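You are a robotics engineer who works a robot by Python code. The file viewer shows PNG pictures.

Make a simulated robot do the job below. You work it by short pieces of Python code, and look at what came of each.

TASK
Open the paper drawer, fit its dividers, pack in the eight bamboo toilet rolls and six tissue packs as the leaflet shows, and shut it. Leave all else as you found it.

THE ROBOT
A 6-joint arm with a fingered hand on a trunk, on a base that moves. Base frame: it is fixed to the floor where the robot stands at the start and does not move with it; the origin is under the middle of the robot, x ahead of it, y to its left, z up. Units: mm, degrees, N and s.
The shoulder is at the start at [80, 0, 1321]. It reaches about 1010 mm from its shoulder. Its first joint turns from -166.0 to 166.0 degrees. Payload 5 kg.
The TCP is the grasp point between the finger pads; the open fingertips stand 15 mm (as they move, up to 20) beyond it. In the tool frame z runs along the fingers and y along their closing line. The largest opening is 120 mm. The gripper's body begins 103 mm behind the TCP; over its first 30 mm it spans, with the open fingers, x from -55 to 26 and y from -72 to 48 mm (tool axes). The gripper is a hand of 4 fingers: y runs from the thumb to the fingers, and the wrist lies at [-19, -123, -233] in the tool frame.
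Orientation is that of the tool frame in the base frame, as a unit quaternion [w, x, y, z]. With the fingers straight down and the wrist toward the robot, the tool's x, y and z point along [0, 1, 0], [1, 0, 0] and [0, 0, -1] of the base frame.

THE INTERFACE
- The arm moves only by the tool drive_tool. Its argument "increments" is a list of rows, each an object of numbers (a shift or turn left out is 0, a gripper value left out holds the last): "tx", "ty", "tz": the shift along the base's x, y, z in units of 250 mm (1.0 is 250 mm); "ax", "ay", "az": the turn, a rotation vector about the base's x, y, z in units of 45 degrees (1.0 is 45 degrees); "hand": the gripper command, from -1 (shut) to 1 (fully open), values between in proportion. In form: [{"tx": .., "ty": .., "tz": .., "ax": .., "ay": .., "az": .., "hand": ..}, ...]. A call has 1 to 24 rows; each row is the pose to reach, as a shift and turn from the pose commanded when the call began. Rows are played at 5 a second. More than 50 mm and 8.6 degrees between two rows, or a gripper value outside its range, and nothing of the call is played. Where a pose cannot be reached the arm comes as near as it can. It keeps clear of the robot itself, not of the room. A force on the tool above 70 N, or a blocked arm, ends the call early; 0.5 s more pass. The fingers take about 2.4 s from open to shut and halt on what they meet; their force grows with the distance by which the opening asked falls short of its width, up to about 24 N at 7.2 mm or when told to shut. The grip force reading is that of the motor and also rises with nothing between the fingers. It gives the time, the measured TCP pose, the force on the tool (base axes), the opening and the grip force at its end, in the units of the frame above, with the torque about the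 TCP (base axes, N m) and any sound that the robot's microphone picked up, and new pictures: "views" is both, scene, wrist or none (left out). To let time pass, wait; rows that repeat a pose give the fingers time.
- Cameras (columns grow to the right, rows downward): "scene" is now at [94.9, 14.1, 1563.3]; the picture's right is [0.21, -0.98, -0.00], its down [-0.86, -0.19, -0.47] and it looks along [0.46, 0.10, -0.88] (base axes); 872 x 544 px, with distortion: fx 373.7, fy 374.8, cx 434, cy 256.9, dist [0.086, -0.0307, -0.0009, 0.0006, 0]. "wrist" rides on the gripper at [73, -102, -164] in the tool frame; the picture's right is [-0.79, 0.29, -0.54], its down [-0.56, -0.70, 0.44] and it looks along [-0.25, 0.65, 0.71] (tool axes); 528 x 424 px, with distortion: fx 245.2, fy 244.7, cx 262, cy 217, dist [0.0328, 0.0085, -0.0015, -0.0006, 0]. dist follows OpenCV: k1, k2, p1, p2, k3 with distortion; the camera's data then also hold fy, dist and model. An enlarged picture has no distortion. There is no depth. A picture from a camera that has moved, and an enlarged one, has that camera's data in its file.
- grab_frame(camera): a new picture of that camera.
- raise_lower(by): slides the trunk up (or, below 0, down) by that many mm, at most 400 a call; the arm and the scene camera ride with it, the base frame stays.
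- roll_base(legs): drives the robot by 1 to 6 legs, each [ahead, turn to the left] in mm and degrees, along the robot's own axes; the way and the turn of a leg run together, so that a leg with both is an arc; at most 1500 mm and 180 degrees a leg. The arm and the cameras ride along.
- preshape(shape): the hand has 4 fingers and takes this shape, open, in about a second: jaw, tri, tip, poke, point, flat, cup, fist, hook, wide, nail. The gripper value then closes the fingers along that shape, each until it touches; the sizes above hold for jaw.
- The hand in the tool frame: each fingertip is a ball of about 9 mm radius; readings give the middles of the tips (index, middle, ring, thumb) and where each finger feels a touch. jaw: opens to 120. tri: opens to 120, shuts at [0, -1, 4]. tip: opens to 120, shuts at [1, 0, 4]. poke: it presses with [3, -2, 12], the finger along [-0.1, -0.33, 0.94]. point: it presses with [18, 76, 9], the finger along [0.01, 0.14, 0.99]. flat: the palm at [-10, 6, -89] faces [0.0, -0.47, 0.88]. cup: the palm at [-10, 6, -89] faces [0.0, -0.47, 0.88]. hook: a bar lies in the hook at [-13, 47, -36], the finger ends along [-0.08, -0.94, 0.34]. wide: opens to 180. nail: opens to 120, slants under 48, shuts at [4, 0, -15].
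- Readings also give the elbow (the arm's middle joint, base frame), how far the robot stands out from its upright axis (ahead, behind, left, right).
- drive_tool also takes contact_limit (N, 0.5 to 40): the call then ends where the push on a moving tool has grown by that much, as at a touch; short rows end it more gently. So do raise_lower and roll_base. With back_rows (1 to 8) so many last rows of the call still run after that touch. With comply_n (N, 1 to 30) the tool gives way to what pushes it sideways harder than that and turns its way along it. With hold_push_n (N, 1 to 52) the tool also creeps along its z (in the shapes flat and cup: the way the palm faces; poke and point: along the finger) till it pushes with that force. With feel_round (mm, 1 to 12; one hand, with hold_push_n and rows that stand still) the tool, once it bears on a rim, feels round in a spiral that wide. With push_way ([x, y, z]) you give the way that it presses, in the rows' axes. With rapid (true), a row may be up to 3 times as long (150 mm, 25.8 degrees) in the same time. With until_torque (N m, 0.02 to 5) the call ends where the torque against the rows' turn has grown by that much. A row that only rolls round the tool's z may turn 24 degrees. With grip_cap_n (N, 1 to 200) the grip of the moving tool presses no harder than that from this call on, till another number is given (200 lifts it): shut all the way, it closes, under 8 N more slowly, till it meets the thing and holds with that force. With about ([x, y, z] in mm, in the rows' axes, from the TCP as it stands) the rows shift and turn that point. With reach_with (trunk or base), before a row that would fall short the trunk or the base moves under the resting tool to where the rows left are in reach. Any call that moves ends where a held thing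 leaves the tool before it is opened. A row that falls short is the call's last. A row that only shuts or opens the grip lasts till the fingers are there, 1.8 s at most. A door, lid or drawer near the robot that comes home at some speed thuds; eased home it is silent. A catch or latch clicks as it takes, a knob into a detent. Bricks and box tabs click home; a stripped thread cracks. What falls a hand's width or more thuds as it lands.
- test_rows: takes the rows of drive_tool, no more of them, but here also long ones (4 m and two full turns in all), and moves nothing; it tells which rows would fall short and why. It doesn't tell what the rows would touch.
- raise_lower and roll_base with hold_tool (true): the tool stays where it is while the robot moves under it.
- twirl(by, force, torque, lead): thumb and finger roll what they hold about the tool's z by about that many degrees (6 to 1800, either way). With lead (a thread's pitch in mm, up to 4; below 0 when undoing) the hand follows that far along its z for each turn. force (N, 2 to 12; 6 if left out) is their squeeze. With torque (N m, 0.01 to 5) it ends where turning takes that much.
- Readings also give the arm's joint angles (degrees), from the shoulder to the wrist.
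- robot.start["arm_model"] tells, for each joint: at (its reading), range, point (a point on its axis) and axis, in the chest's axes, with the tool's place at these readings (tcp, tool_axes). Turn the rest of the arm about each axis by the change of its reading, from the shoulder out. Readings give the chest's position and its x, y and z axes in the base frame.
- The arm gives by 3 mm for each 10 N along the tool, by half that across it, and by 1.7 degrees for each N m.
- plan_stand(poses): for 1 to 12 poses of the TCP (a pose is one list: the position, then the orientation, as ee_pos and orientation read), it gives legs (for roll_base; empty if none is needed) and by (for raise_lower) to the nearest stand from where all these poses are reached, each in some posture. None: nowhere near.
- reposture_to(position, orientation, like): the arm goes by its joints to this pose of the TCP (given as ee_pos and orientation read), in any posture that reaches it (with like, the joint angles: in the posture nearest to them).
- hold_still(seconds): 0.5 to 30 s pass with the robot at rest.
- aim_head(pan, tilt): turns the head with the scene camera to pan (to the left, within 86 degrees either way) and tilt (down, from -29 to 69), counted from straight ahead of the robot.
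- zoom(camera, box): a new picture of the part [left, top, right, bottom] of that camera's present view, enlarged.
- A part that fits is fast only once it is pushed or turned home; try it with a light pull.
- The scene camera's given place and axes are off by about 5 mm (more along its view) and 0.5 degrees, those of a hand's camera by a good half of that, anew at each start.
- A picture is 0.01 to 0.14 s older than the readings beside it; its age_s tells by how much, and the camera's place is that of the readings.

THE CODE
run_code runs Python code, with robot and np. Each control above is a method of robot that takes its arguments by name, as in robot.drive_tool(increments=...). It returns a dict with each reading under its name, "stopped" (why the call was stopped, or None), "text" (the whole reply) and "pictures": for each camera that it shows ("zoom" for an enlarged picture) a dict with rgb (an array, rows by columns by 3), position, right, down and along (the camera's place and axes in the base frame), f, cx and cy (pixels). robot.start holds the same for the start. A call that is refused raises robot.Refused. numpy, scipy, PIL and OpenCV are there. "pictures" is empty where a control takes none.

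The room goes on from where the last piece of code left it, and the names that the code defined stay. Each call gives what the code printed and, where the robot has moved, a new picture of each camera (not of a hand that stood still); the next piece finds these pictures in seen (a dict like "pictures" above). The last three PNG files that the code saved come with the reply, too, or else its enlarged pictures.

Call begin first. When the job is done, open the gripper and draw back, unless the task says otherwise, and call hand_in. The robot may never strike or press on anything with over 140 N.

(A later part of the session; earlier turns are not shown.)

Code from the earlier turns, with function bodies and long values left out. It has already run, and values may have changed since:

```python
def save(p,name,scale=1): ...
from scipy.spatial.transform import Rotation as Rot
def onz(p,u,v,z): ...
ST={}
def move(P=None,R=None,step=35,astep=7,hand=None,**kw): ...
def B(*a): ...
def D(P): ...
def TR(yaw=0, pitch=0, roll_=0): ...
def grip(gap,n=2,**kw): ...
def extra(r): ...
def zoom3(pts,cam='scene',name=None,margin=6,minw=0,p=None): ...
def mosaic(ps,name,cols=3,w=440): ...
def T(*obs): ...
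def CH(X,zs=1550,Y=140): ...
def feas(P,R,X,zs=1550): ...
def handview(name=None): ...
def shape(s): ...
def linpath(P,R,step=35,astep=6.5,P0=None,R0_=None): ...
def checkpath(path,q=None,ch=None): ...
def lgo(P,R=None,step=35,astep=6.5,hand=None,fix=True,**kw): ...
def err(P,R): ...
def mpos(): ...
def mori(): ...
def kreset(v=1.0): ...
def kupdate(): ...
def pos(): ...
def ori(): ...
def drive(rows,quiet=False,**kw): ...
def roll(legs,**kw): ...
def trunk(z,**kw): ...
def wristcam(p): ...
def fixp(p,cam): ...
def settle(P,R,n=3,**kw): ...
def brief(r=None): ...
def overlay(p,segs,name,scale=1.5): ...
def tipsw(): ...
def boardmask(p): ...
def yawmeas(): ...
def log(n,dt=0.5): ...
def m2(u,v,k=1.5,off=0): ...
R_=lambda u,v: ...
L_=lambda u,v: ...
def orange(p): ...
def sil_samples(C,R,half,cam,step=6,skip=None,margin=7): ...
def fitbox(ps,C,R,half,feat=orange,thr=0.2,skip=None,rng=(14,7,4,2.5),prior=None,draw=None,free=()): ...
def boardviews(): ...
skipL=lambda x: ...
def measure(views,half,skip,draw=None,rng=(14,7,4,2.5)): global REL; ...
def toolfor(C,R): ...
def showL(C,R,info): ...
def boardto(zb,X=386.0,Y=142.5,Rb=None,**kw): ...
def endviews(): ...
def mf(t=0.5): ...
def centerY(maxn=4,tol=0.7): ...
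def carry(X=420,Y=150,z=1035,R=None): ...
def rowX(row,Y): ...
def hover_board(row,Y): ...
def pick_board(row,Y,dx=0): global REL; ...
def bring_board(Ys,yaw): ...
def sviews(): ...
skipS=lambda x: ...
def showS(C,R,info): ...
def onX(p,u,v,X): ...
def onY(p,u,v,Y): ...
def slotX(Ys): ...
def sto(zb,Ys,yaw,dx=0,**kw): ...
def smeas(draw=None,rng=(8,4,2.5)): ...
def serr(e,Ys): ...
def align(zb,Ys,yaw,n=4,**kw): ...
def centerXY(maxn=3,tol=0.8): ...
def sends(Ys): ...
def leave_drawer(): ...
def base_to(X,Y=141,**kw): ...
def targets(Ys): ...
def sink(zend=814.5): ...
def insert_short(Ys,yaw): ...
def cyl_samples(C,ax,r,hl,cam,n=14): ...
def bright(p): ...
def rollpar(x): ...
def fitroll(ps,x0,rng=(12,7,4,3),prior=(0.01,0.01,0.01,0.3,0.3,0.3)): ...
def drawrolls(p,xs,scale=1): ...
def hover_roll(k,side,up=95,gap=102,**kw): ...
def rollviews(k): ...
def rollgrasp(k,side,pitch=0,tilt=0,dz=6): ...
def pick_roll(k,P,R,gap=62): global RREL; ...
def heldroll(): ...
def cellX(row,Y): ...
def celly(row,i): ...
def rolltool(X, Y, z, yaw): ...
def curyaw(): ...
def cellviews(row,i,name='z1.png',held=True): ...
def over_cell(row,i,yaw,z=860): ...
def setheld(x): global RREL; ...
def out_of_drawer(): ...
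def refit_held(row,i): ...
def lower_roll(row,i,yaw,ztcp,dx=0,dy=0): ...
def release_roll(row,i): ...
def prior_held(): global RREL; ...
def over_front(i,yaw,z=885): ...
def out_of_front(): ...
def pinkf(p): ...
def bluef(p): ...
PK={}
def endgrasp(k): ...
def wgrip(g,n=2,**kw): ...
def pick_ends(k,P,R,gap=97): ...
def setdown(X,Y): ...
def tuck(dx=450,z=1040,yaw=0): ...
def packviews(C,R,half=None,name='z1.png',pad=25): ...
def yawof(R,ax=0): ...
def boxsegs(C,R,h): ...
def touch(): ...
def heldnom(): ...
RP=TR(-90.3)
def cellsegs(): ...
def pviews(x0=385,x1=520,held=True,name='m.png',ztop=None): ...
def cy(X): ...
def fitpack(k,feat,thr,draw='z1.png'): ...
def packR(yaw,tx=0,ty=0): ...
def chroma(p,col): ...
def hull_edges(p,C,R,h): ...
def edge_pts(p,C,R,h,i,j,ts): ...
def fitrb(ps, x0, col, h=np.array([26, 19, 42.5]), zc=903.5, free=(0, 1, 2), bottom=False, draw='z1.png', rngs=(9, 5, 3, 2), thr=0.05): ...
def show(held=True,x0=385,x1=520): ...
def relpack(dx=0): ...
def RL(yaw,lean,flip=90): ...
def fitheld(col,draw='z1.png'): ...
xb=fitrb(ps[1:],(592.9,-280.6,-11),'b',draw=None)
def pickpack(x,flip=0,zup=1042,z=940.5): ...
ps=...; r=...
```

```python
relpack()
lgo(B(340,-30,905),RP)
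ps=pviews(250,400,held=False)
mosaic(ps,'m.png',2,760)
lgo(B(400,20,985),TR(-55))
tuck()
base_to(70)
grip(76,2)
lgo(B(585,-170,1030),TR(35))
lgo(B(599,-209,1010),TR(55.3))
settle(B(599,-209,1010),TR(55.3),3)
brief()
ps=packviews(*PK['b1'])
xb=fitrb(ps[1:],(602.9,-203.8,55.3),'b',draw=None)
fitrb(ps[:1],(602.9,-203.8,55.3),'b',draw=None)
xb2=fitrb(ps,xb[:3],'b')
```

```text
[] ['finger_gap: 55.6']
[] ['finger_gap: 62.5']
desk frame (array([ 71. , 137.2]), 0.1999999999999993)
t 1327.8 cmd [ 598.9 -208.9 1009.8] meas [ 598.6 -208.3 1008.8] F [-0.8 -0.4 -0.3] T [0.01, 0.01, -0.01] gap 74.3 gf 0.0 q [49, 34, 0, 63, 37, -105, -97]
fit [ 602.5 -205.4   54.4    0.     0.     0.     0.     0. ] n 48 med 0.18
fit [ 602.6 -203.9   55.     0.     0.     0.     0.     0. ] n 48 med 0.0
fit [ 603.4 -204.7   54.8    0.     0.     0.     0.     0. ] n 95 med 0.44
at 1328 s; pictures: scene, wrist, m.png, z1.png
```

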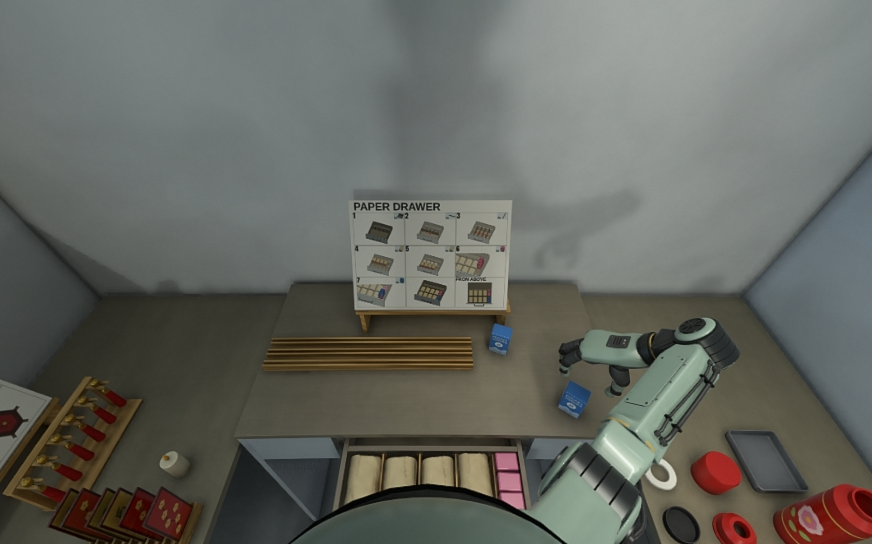

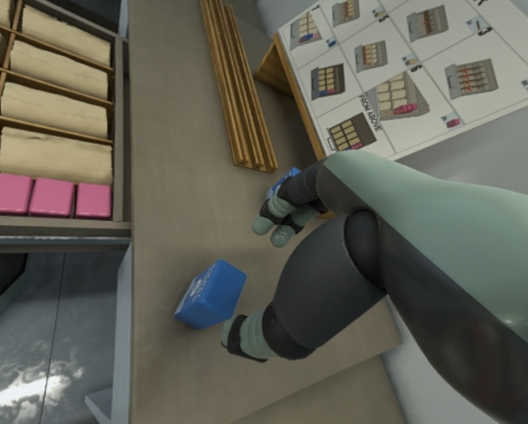

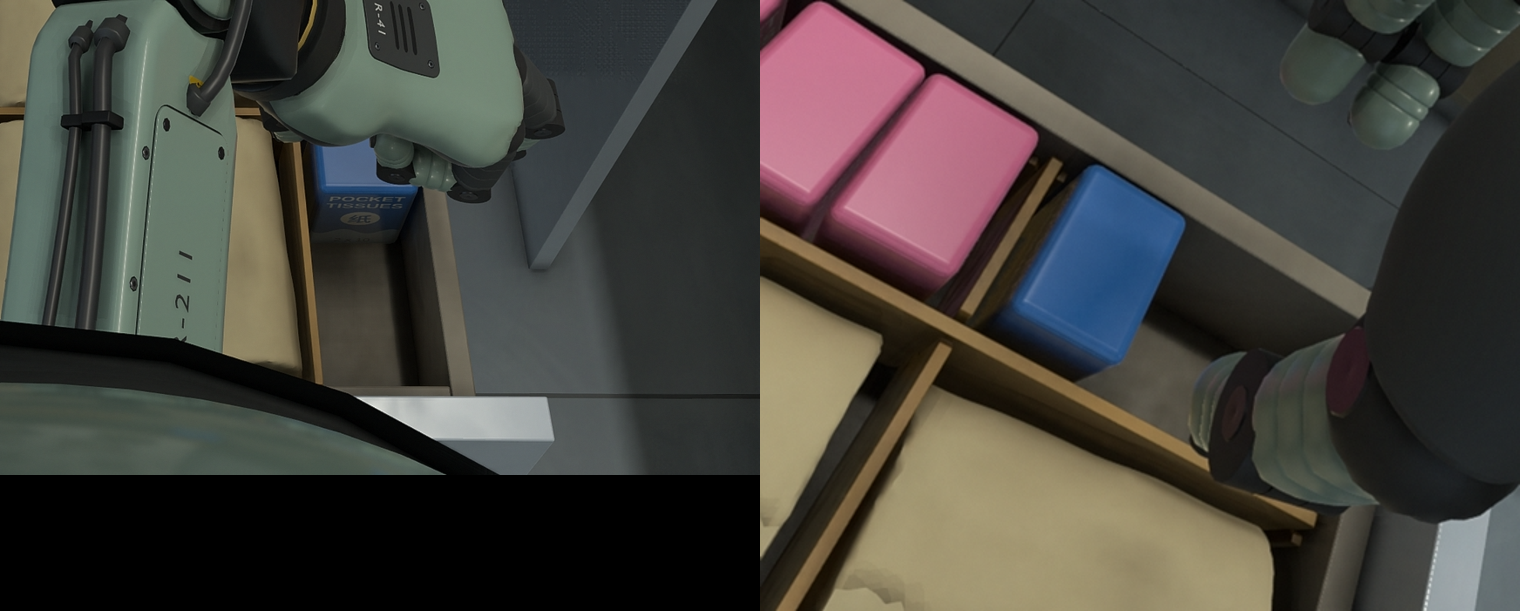

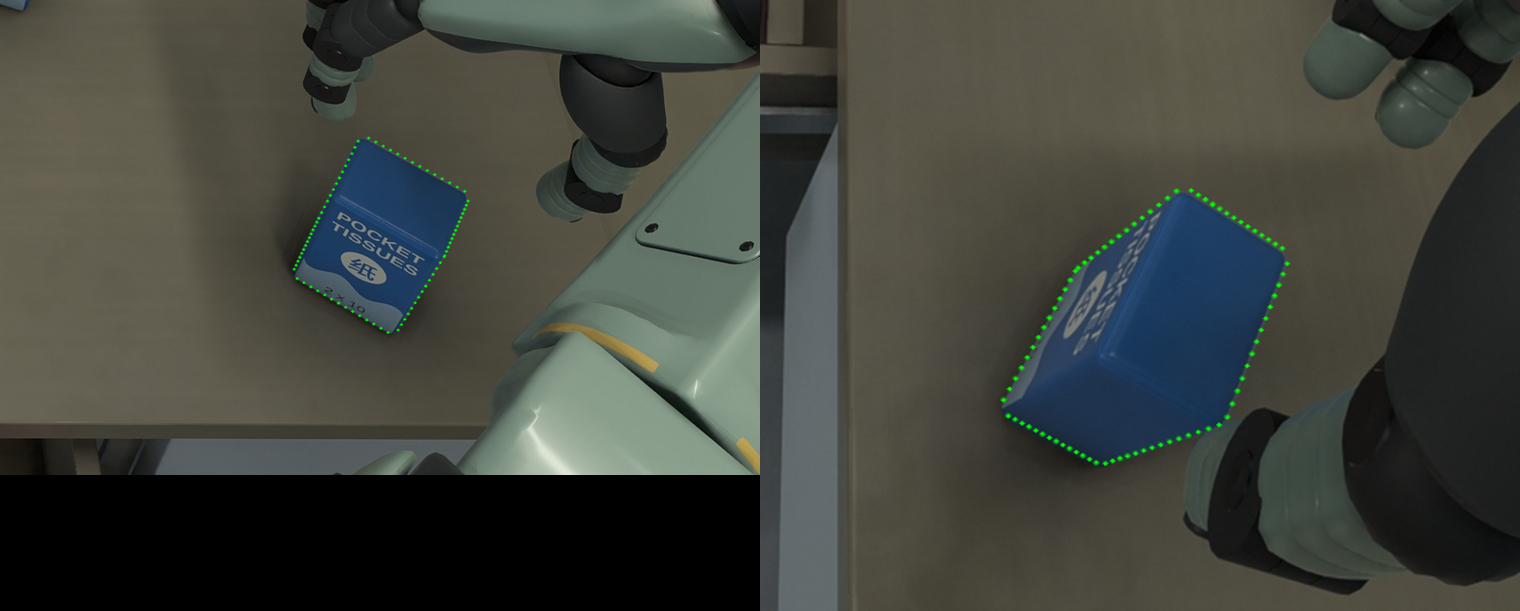

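```python
xb[:3]=(602.8,-205,54.7)
if pickpack(xb,zup=1020):
    lgo(B(560,-100,1030),TR(10))
    lgo(B(540,141,1040),TR(0))
    base_to(-125)
    lgo(B(370,30,990),TR(-50))
    lgo(B(305,-37,935),RP)
    settle(B(300,cy(300),900),RP,3)
    brief(); print(touch())
    Cc,Rr=fitheld('b')
    ps=show(True,250,385)
```

```text
t 1334.5 cmd [ 602.8 -205.   940.5] meas [ 603.6 -204.4  940.7] F [ 0.   0.4 -0.2] T [0.01, -0.04, -0.03] gap 49.1 gf 3.9 q [49, 36, 0, 50, 36, -94, -104]
['finger_gap: 49.1', 'touch: [[10.6, 26.0, 4.6], [-10.8, 26.0, 5.2], -, [0.0, -25.9, 2.8]]'] []
t 1336.7 cmd [ 602.8 -205.  1020. ] meas [ 604.6 -205.9 1020.4] F [ 0.6 -0.4 -0.3] T [0.01, 0.01, 0.0] gap 47.6 gf 4.1 q [49, 34, 0, 65, 37, -106, -95]
['finger_gap: 47.6', 'touch: [[12.4, 26.1, 4.4], [-10.6, 26.4, 5.3], -, [-0.2, -25.3, 4.1]]'] []
desk frame (array([-124.9,  136. ]), 0.0)
t 1352.3 cmd [300.1 -37.  900.3] meas [300.4 -37.3 901.9] F [ 0.   0.  -0.9] T [0.0, 0.0, -0.02] gap 48.7 gf 4.3 q [9, -7, 0, 102, -36, -89, 80]
['finger_gap: 48.7', 'touch: [[10.9, 25.3, 5.4], [-10.4, 25.4, 3.4], -, [-0.7, -26.4, 2.8]]']
fit [300.1 -35.5 -90.9   1.1   0.    0.   -0.6   0.2] n 92 med 0.2
nom [300.1 -36.3 863.3] bottom [299.6 -35.3 822. ] top [300.6 -35.6 907. ]
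at 1352 s; pictures: scene, wrist, z1.png, o0.png, o1.png
```

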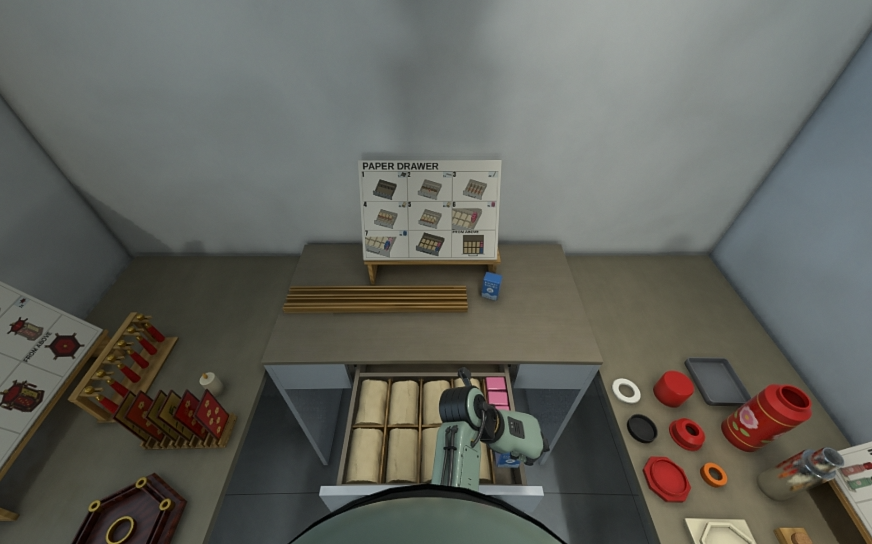

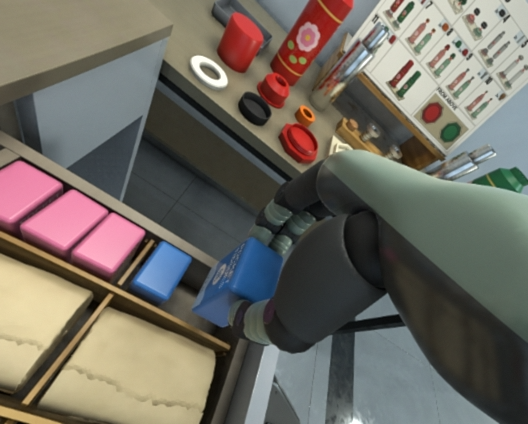

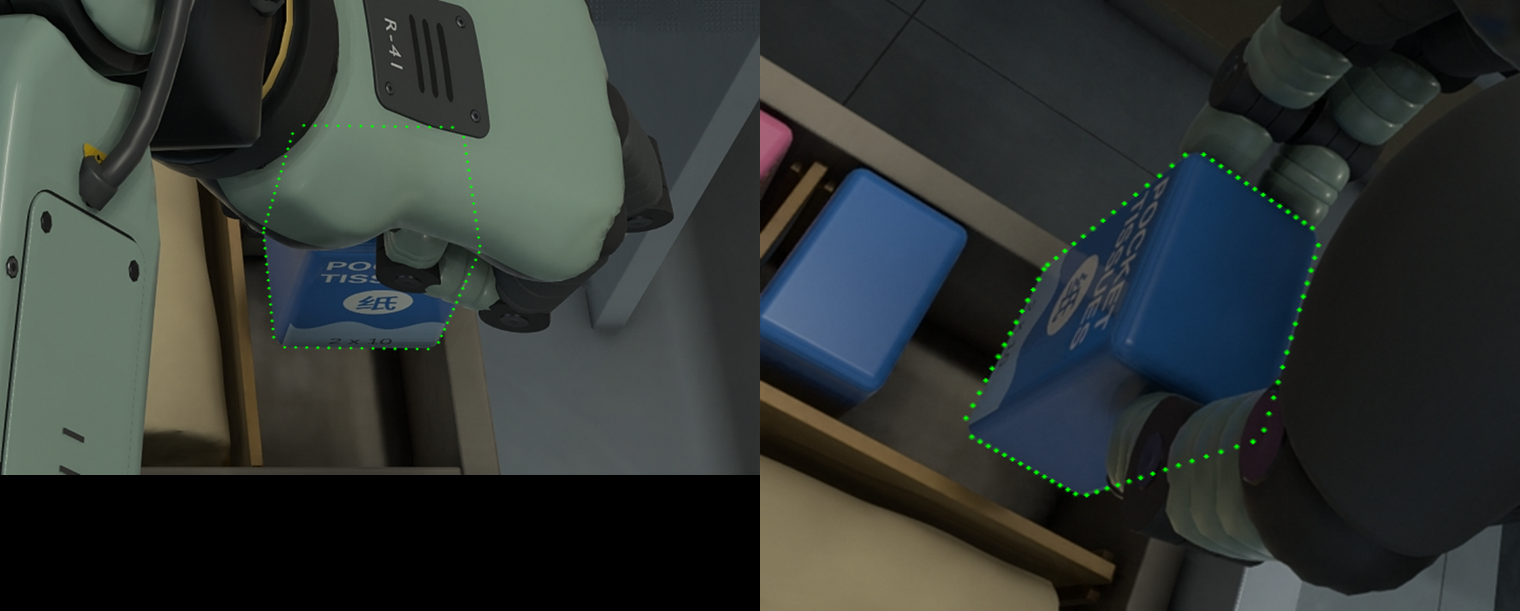

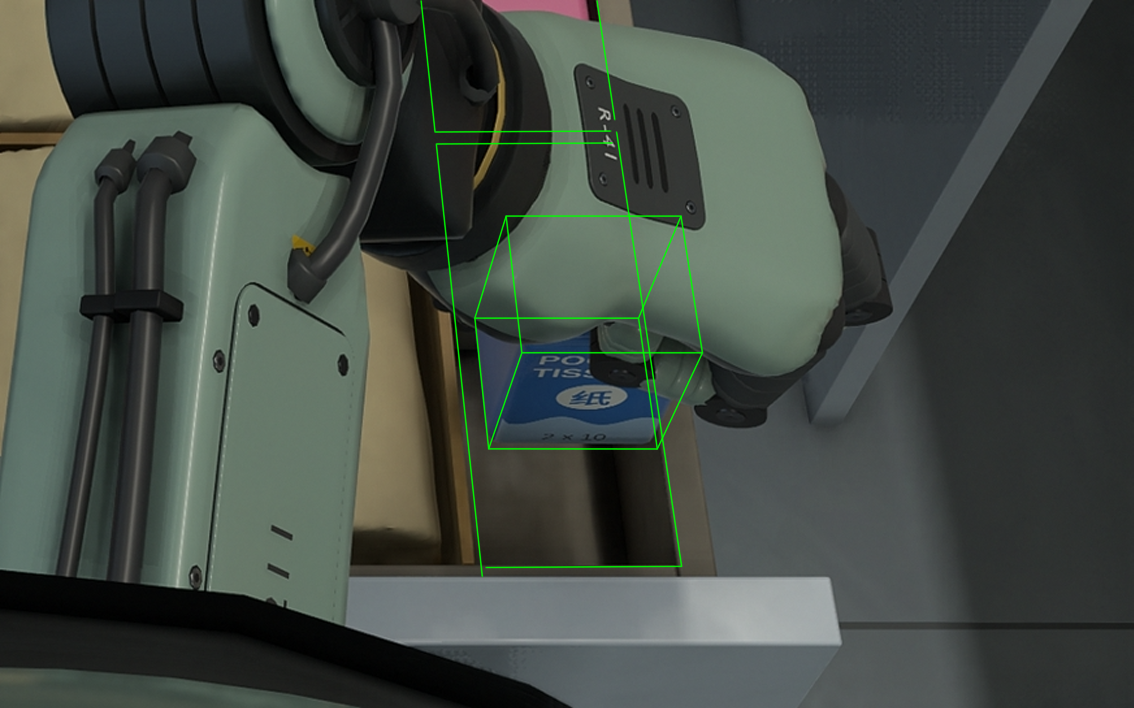

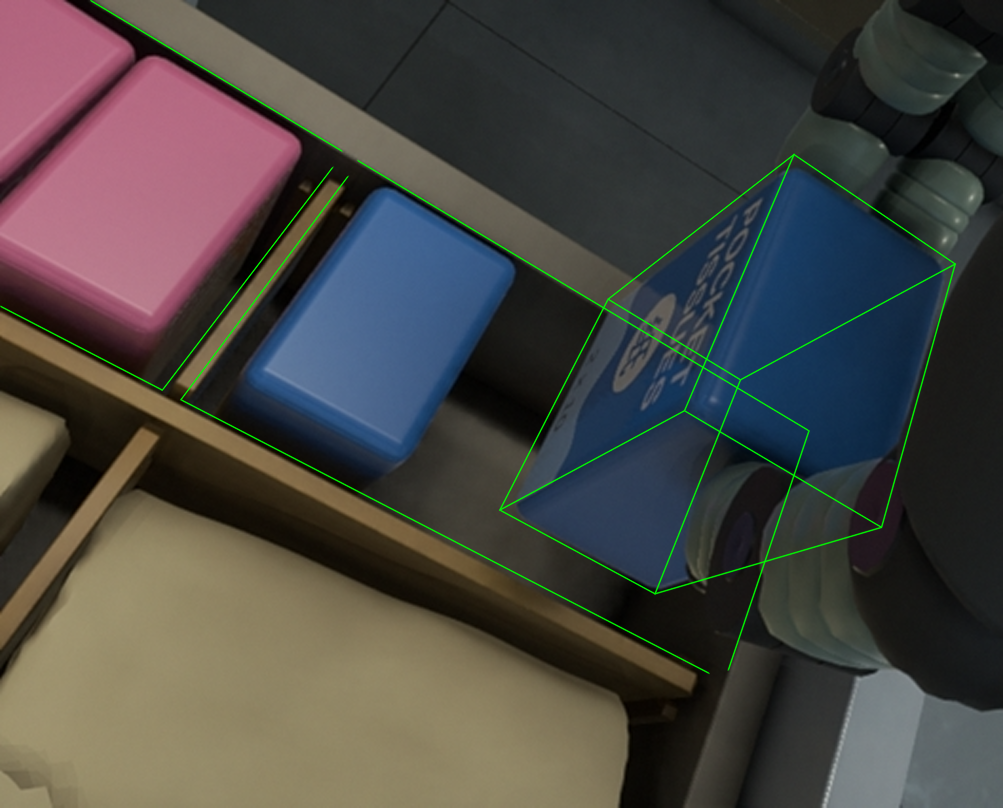

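```python
r=move(B(300,-38,823),RP,step=8,contact_limit=2.5)
print(r['stopped']); brief(); print(touch())
if not r['stopped']:
    r=move(B(321,-38,821),RP,step=3,contact_limit=1.5)
    print(r['stopped']); brief(); print(touch(), mf(0.5))
    ps=show(True,250,385)
```

```text
None
t 1355.8 cmd [300.1 -38.  822.9] meas [300.6 -37.7 822.2] F [ 0.1  0.5 -0.5] T [-0.03, -0.0, 0.02] gap 48.7 gf 4.2 q [9, -6, 0, 88, -37, -78, 88]
['finger_gap: 48.7', 'touch: [[11.0, 25.8, 4.9], [-10.7, 25.6, 4.3], -, [0.9, -26.4, 2.8]]']
  >> stopped in row 7: the force on the tool changed by as much as was aske []
stopped in row 7: the force on the tool changed by as much as was asked; the commanded pose now lies on the row's line, as far along as the tool got
t 1357.9 cmd [317.6 -38.2 820.3] meas [317.6 -38.2 820.3] F [-1.  -0.1 -0.5] T [-0.02, -0.03, -0.02] gap 48.7 gf 4.1 q [9, -3, 0, 85, -37, -78, 88]
['finger_gap: 48.7', 'touch: [[10.5, 27.4, 6.3], [-11.2, 26.1, 4.0], -, [-0.3, -26.4, 3.0]]'] [0.3 0.2 0.2]
at 1358 s; pictures: scene, wrist, o0.png, o1.png
```

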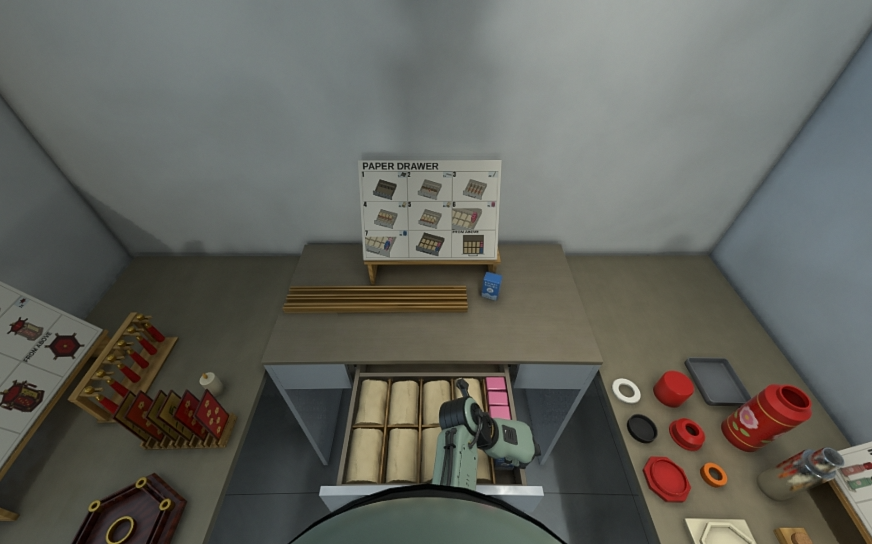

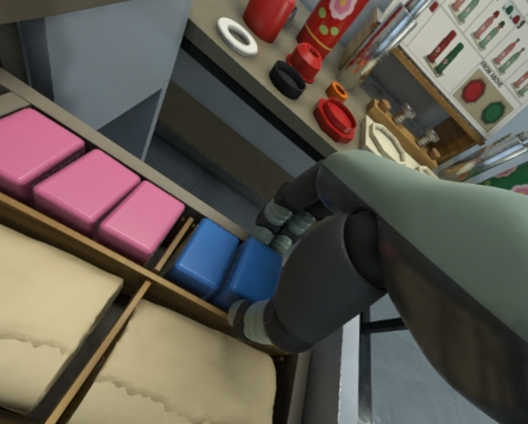

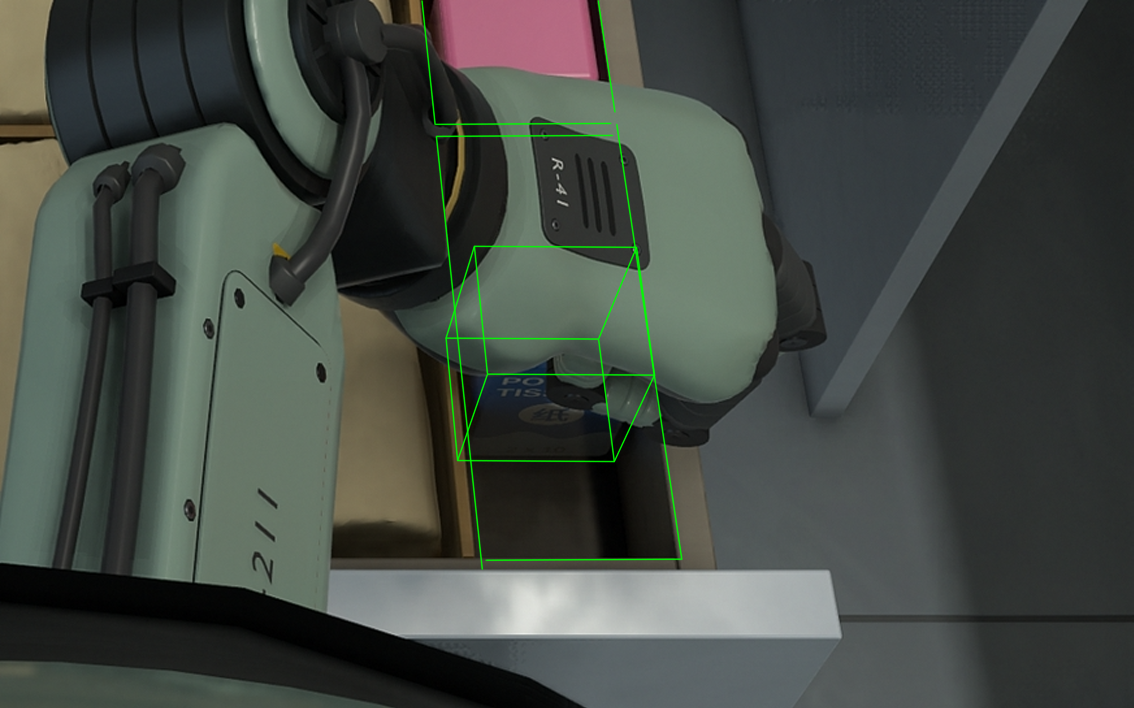

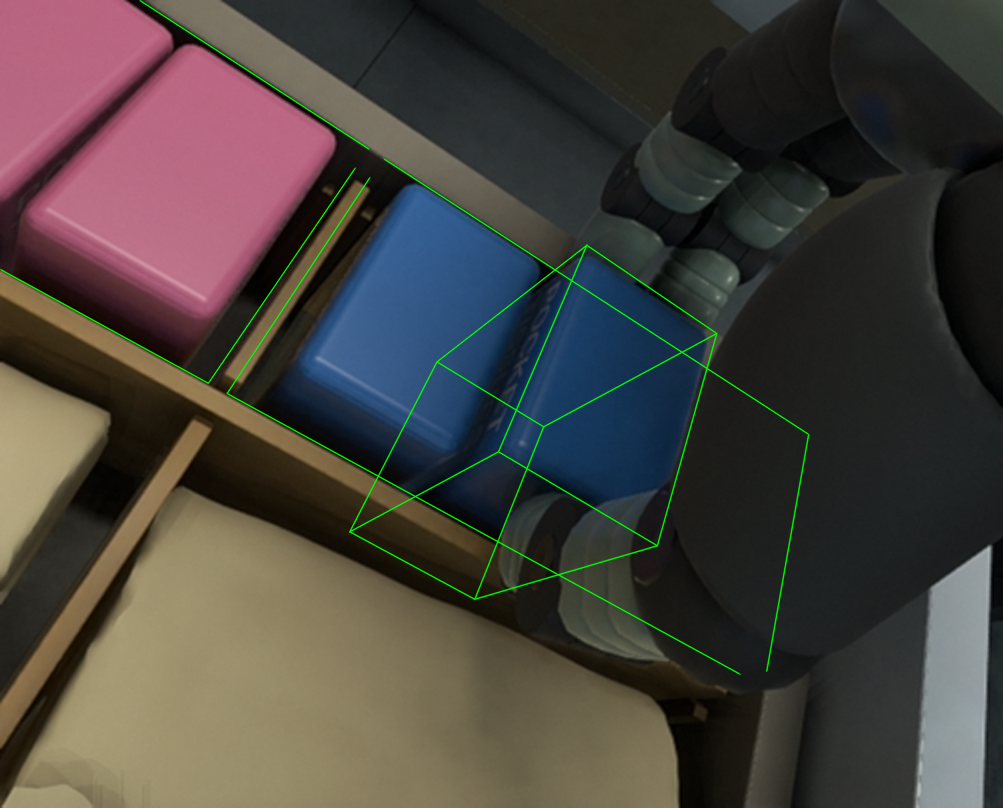

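```python
move(B(317.6,-38,822.5),RP,step=2)
r=move(B(321,-38,822.5),RP,step=1.5,contact_limit=2)
print(r['stopped']); brief(); print(touch(), mf(0.5))
P=D(pos())
move(B(P[0]-0.3,-38,821),RP,step=2)
relpack()
lgo(B(300,-30,905),RP)
ps=pviews(250,400,held=False)
mosaic(ps,'m.png',2,760)
```

```text
None
t 1359.9 cmd [320.6 -38.  822.6] meas [319.9 -38.1 822.9] F [-0.1  0.8 -1.7] T [-0.01, 0.03, 0.03] gap 48.9 gf 4.1 q [8, -3, 0, 85, -38, -78, 88]
['finger_gap: 48.9', 'touch: [[10.8, 26.4, 5.4], [-11.5, 26.5, 3.8], -, [-0.3, -26.0, 2.6]]'] [-0.5  0.1 -0.4]
[] ['finger_gap: 56.2']
[] ['finger_gap: 62.0']
at 1366 s; pictures: scene, wrist, m.png
```

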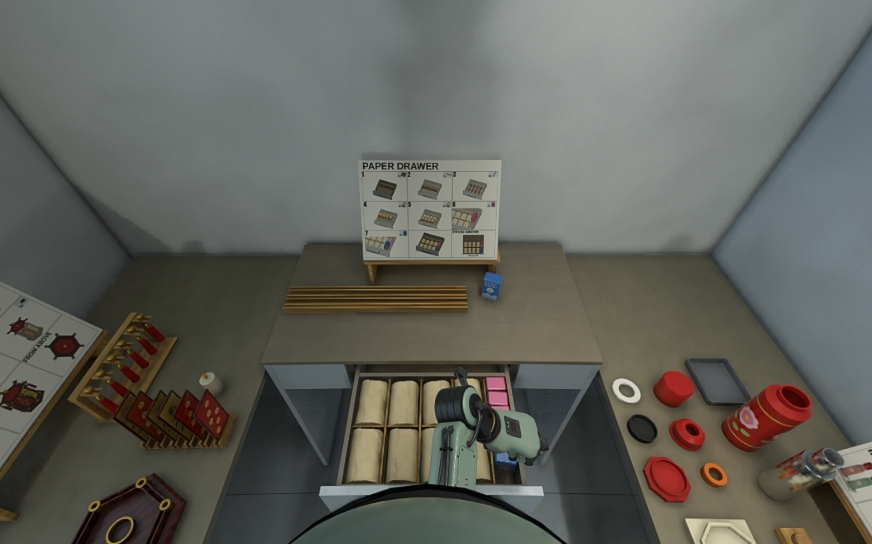

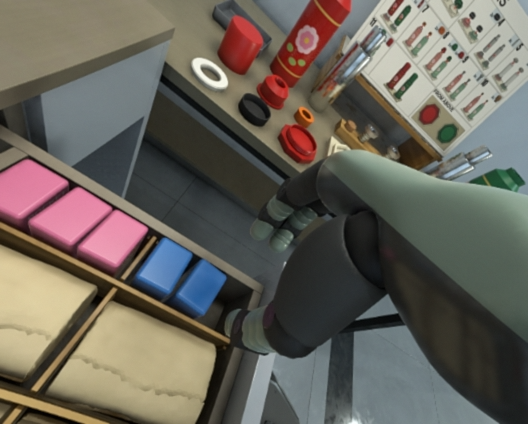

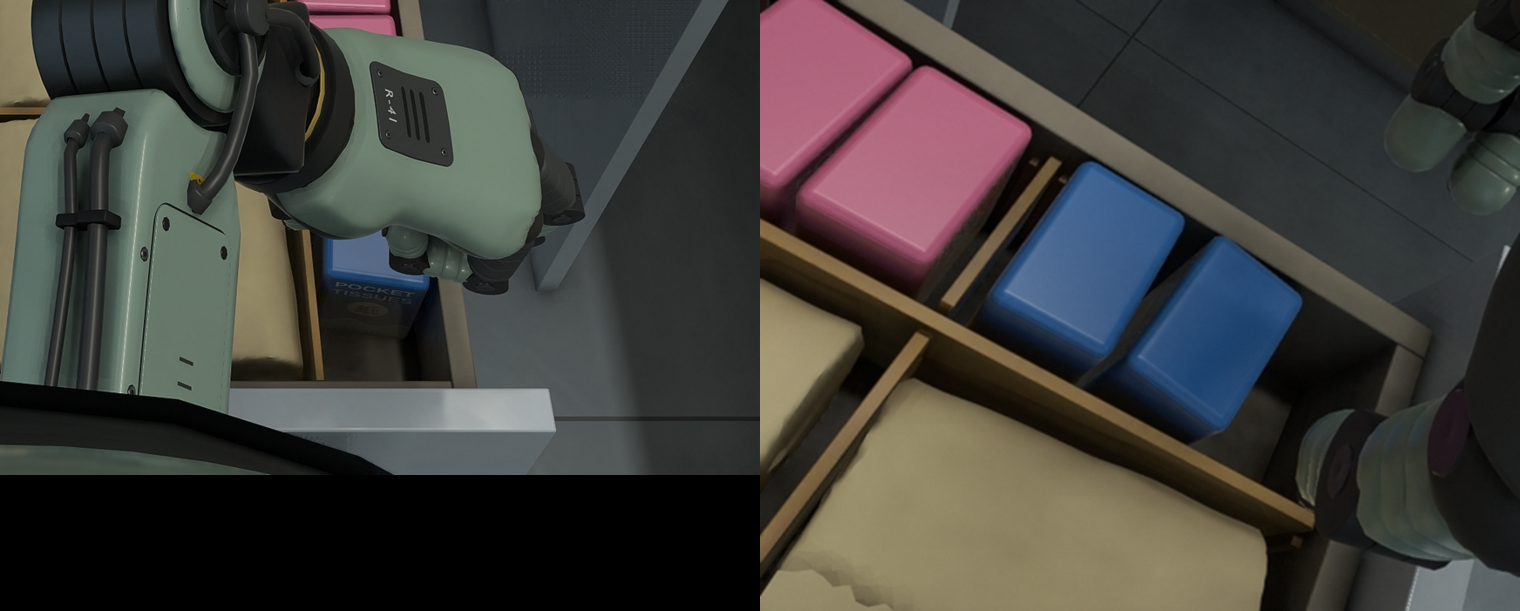

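```python
p=ps[1]; s=p['rgb'].shape[1]/760
for uv,z in [((460,233),809),((546,296),809),((460,425),809),((362,358),809),((322,158),809),((428,216),809),((637,345),806),((552,520),796.5),((300,162),796.5)]:
    print(uv,np.round(D(onz(p,uv[0]*s,uv[1]*s,z)),1))
print(ST['text'])
```

```text
(460, 233) [327.8 -65.3 809. ]
(546, 296) [291.7 -61.9 809. ]
(460, 425) [300.1 -12.  809. ]
(362, 358) [335.5 -15.5 809. ]
(322, 158) [377.7 -62.9 809. ]
(428, 216) [339.8 -64.6 809. ]
(637, 345) [252.3 -65.2 806. ]
(552, 520) [256.2  -3.7 796.5]
(300, 162) [382.8 -63.9 796.5]
clock: 1365.9
ee_pos: [291.3, -77.4, 903.9]
orientation: [0.0, 0.997, -0.082, -0.003]
wrist_force: [0.0, 0.0, 0.7]
ft_torque: [-0.03, -0.03, 0.01]
finger_gap: 62.1
grip_force: 0.1
shape: tri
fingertips: [[10.8, 41.6, 4.8], [-10.8, 42.0, 4.9], [-32.8, -8.5, -65.4], [1.1, -42.2, 3.6]]
joint angles: [7.8, -7.3, 0.0, 103.2, -36.7, -90.4, 80.1]
elbow: [-34.4, 147.0, 1142.0]
joints allow a turn about the tool's z of: [40.0, -40.0]
trunk travel left (down, up): [-829.0, 11.0]
robot x, y, heading: [-101.8, 153.9, -9.1]
stands out: [516.0, 296.0, 338.0, 338.0]
chest position: [-98.5, 156.5, 1549.7]
chest axes: [[0.9868, -0.1619, -0.0003], [0.1619, 0.9868, 0.0001], [0.0003, -0.0001, 1.0]]
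head pan, tilt: [0.0, 45.0]
at 1366 s; pictures: none, as the robot has not moved
```

```python
shape('jaw'); grip(120,3)
print([l for l in ST['text'].split('\n') if l.startswith('fingertips')])
TT=np.array([0,-70,2.])
def thumb_to(X,Y,Z,lean=0,**kw):
    R=Rot.from_rotvec(np.radians(-lean)*(B(0,1,0)-B(0,0,0))).as_matrix()@RP
    return move(B(X,Y,Z)-R@TT,R,**kw)
print(feas(B(272,-120,785),RP,-125,1550))
thumb_to(273,-48,880); thumb_to(273,-48,835,step=10)
brief(); print(np.round([D(t) for t in tipsw()],1))
ps=pviews(230,380,held=False)
mosaic(ps,'m.png',2,760)
```

```text
['fingertips: [[8.1, 67.9, 4.0], [-13.5, 69.2, 4.4], [-35.9, 70.0, 0.9], [-0.5, -70.4, 1.8]]']
(array([ 24.7,  -4.1,   0. ,  79.5, -37.7, -63.8,  79.3]), 3.611626658612962e-13)
t 1370.0 cmd [ 272.9 -118.4  837.1] meas [ 274.1 -120.   837.6] F [0.  0.5 0.4] T [-0.01, -0.01, -0.03] gap 114.4 gf 0.0 q [24, -7, 0, 91, -35, -71, 74]
[[ 280.7 -186.3  833.1]
 [ 259.1 -187.5  832.7]
 [ 236.7 -188.2  836.2]
 [ 272.8  -48.   835.3]]
at 1370 s; pictures: scene, wrist, m.png
```

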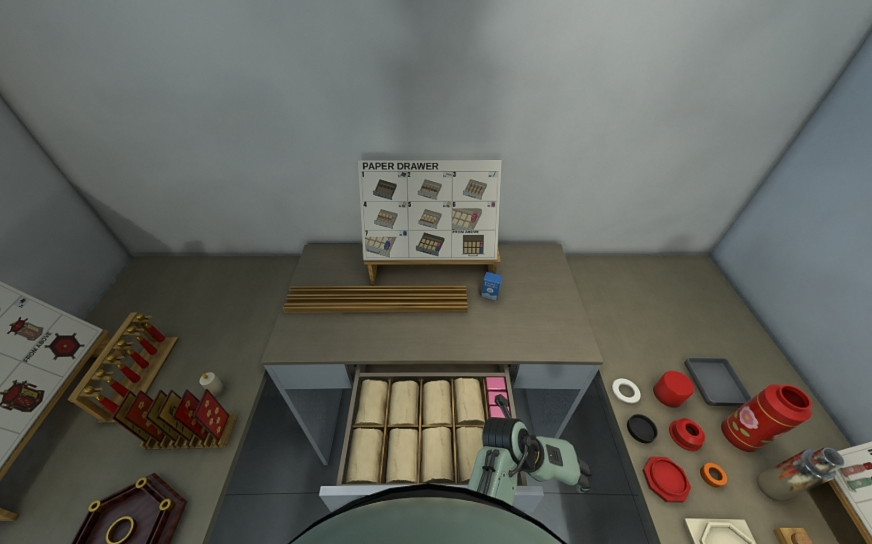

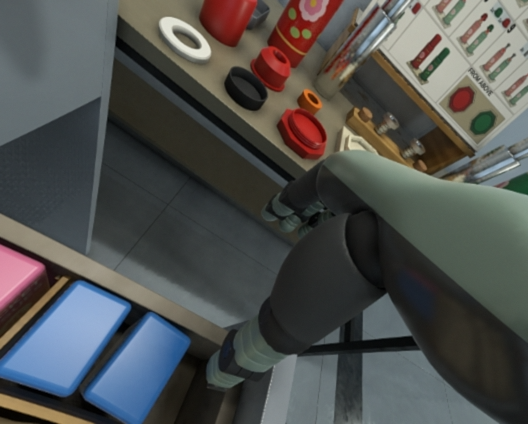

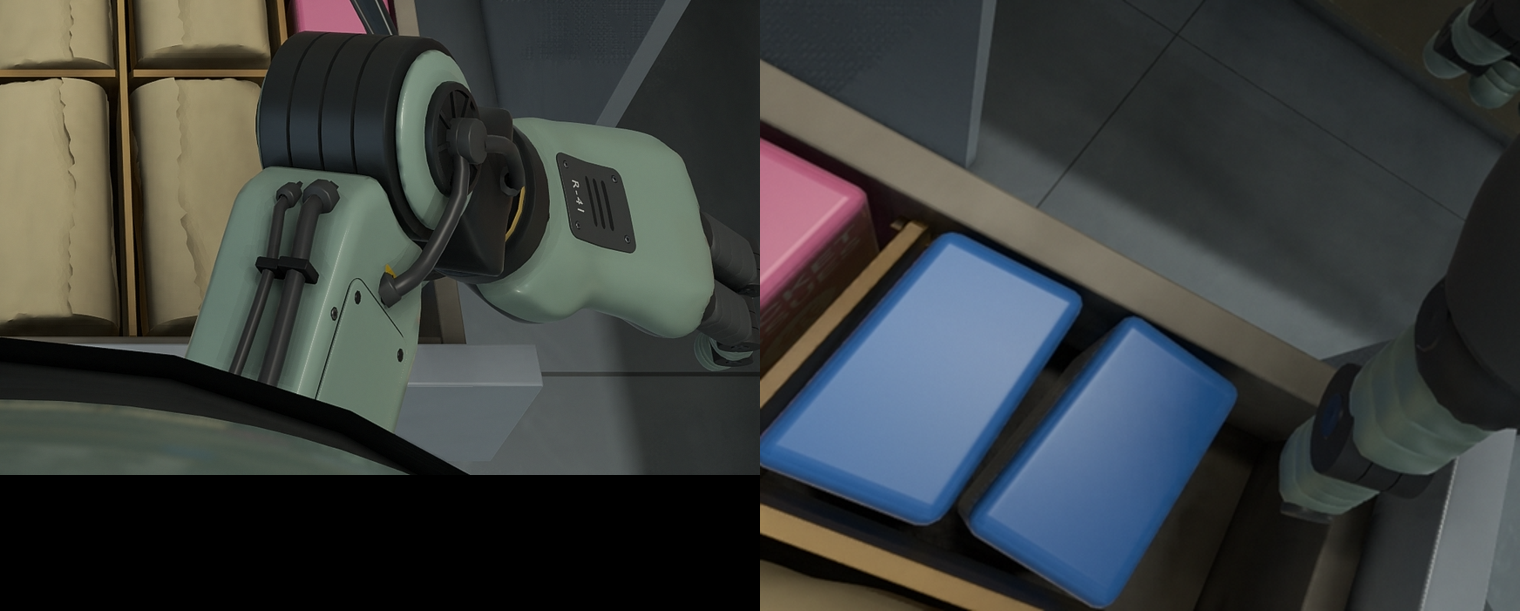

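```python
thumb_to(273,-44,825,step=10)
r=thumb_to(273,-44,786,step=5,contact_limit=2); print(r['stopped']); brief(); print(touch())
if not r['stopped']:
    r=thumb_to(281,-44,786,lean=6,step=3,astep=2,contact_limit=2); print(r['stopped']); brief(); print(touch())
if not r['stopped']:
    r=thumb_to(291,-44,786,lean=6,step=2,contact_limit=1.8); print(r['stopped']); brief(); print(touch(),mf(0.5))
print(np.round([D(t) for t in tipsw()],1))
pts=[B(x,y,z) for x in (235,390) for y in (-85,0) for z in (780,830)]
save(zoom3(pts,'wrist'),'z1.png')
```

```text
None
t 1372.7 cmd [ 272.6 -113.8  788. ] meas [ 272.4 -112.7  788.1] F [-0.   0.2  0.2] T [-0.0, 0.01, -0.02] gap 114.4 gf 0.1 q [23, -5, 0, 81, -38, -65, 80]
['finger_gap: 114.4']
None
t 1373.8 cmd [ 280.5 -113.8  788. ] meas [ 280.7 -112.7  788.5] F [ 0.2 -0.1 -0.3] T [-0.03, -0.01, 0.03] gap 114.4 gf 0.1 q [24, -7, 0, 82, -36, -59, 82]
['finger_gap: 114.4']
None
t 1375.2 cmd [ 290.4 -114.1  788.1] meas [ 290.6 -114.6  788.6] F [-0.2 -1.1  0.1] T [-0.01, -0.0, 0.02] gap 114.4 gf 0.1 q [24, -6, 0, 81, -37, -59, 83]
['finger_gap: 114.4'] [-0.4  0.3 -0.3]
[[ 298.6 -182.   784.9]
 [ 277.1 -183.2  782.2]
 [ 254.5 -183.9  783.3]
 [ 290.5  -43.7  786.3]]
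at 1376 s; pictures: scene, wrist, z1.png
```

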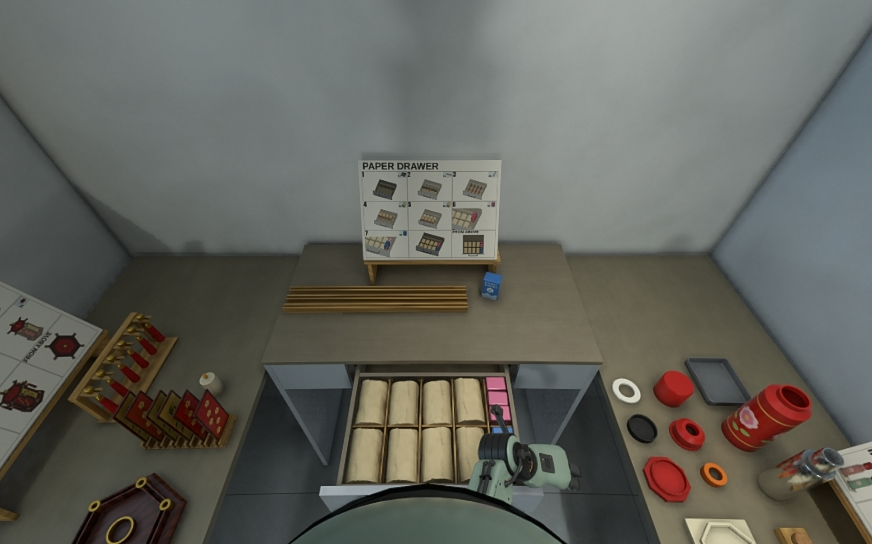

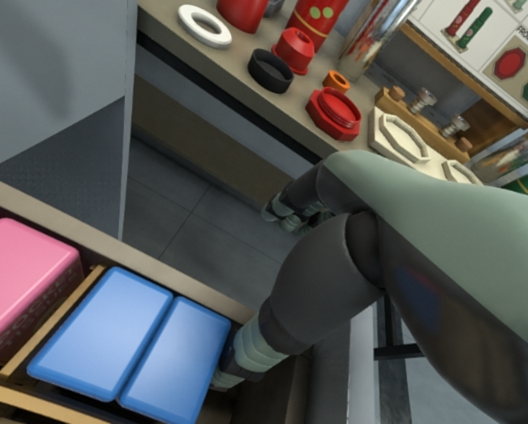

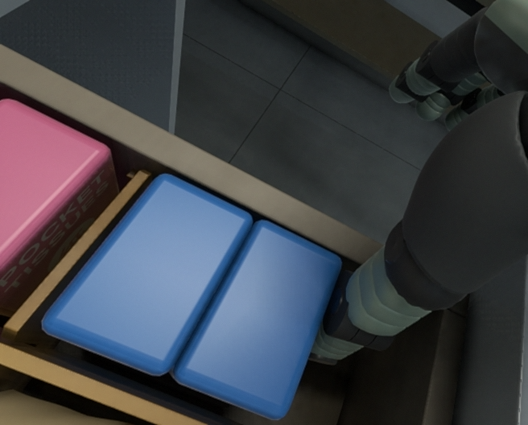

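```python
r=thumb_to(293.5,-44,786,lean=6,step=1.2,contact_limit=2); print(r['stopped']); brief(); print(touch(),mf(0.5))
thumb_to(281,-44,786,lean=6,step=3)
thumb_to(277,-44,835,lean=3,step=12)
p=zoom3(pts,'wrist'); 
segs=cellsegs()+[(B(x,-12,809),B(x,-64,809)) for x in (291,296,301)]
overlay(p,segs,'z1.png',2)
```

```text
None
t 1376.6 cmd [ 292.8 -113.9  787.9] meas [ 292.1 -113.2  787.5] F [-1.9 -0.7 -1.2] T [0.0, -0.03, 0.08] gap 114.4 gf 0.0 q [24, -5, 0, 81, -37, -59, 83]
['finger_gap: 114.4', 'touch: [-, -, -, [12.4, -64.4, -21.5]]'] [-1.1  0.3  0.1]
at 1380 s; pictures: scene, wrist, z1.png
```

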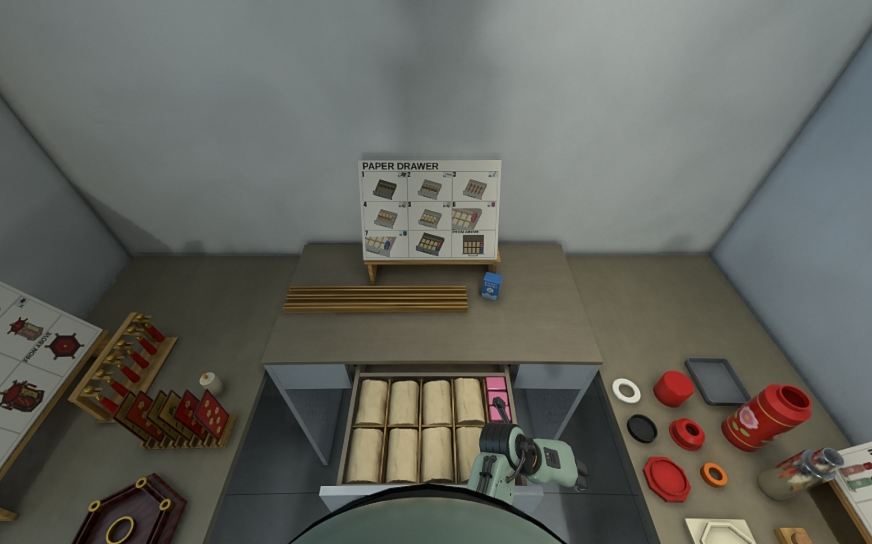

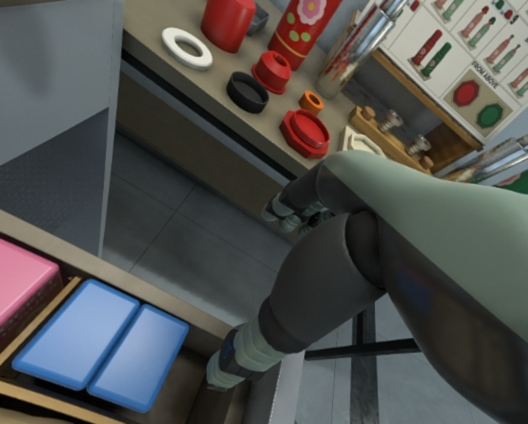

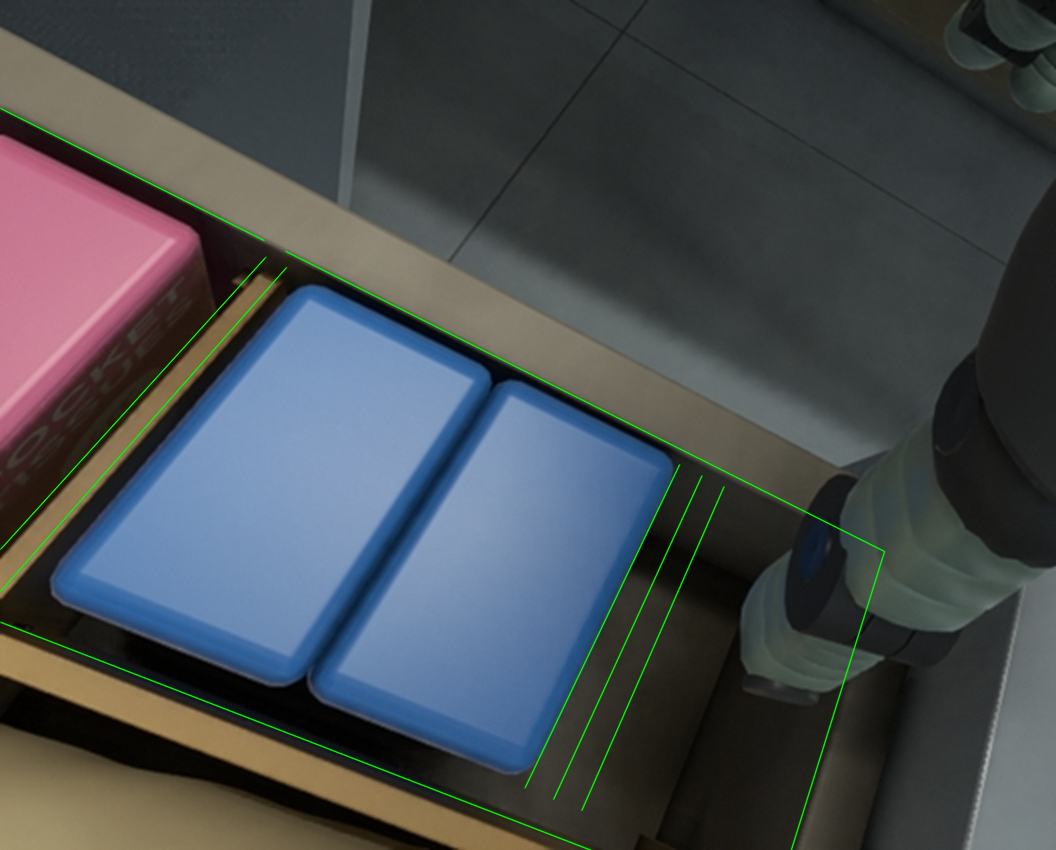

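```python
thumb_to(285,-44,900)
lgo(B(330,-60,960),TR(-75))
shape('tri')
lgo(B(380,30,1000),TR(-45))
tuck()
grip(70,3)
R3=RL(-20.6,42); R4=RL(-45.6,42)
for X in (70,120):
    print(X,[(np.round(q).astype(int).tolist(),round(e,1)) for q,e in (feas(B(772,-47,924),R3,X,1550),feas(B(772,-47,924)-R3[:,2]*95,R3,X,1550),feas(B(660,-110,924),R4,X,1550),feas(B(660,-110,940),TR(44.4),X,1550),feas(B(660,-110,1020),TR(44.4),X,1550))])
```

```text
70 [([29, 20, 0, 64, 51, -61, -130], 0.0), ([31, 10, 0, 91, 46, -72, -118], 0.0), ([36, 3, 0, 88, 40, -52, -109], 0.0), ([39, 27, 0, 64, 37, -87, -84], 0.0), ([39, 27, 0, 77, 37, -97, -76], 0.0)]
120 [([32, 13, 0, 74, 50, -65, -130], 0.0), ([34, 4, 0, 98, 47, -76, -119], 0.0), ([41, -3, 0, 94, 42, -55, -113], 0.0), ([42, 21, 0, 74, 37, -92, -84], 0.0), ([42, 22, 0, 86, 38, -102, -76], 0.0)]
at 1389 s; pictures: scene, wrist
```

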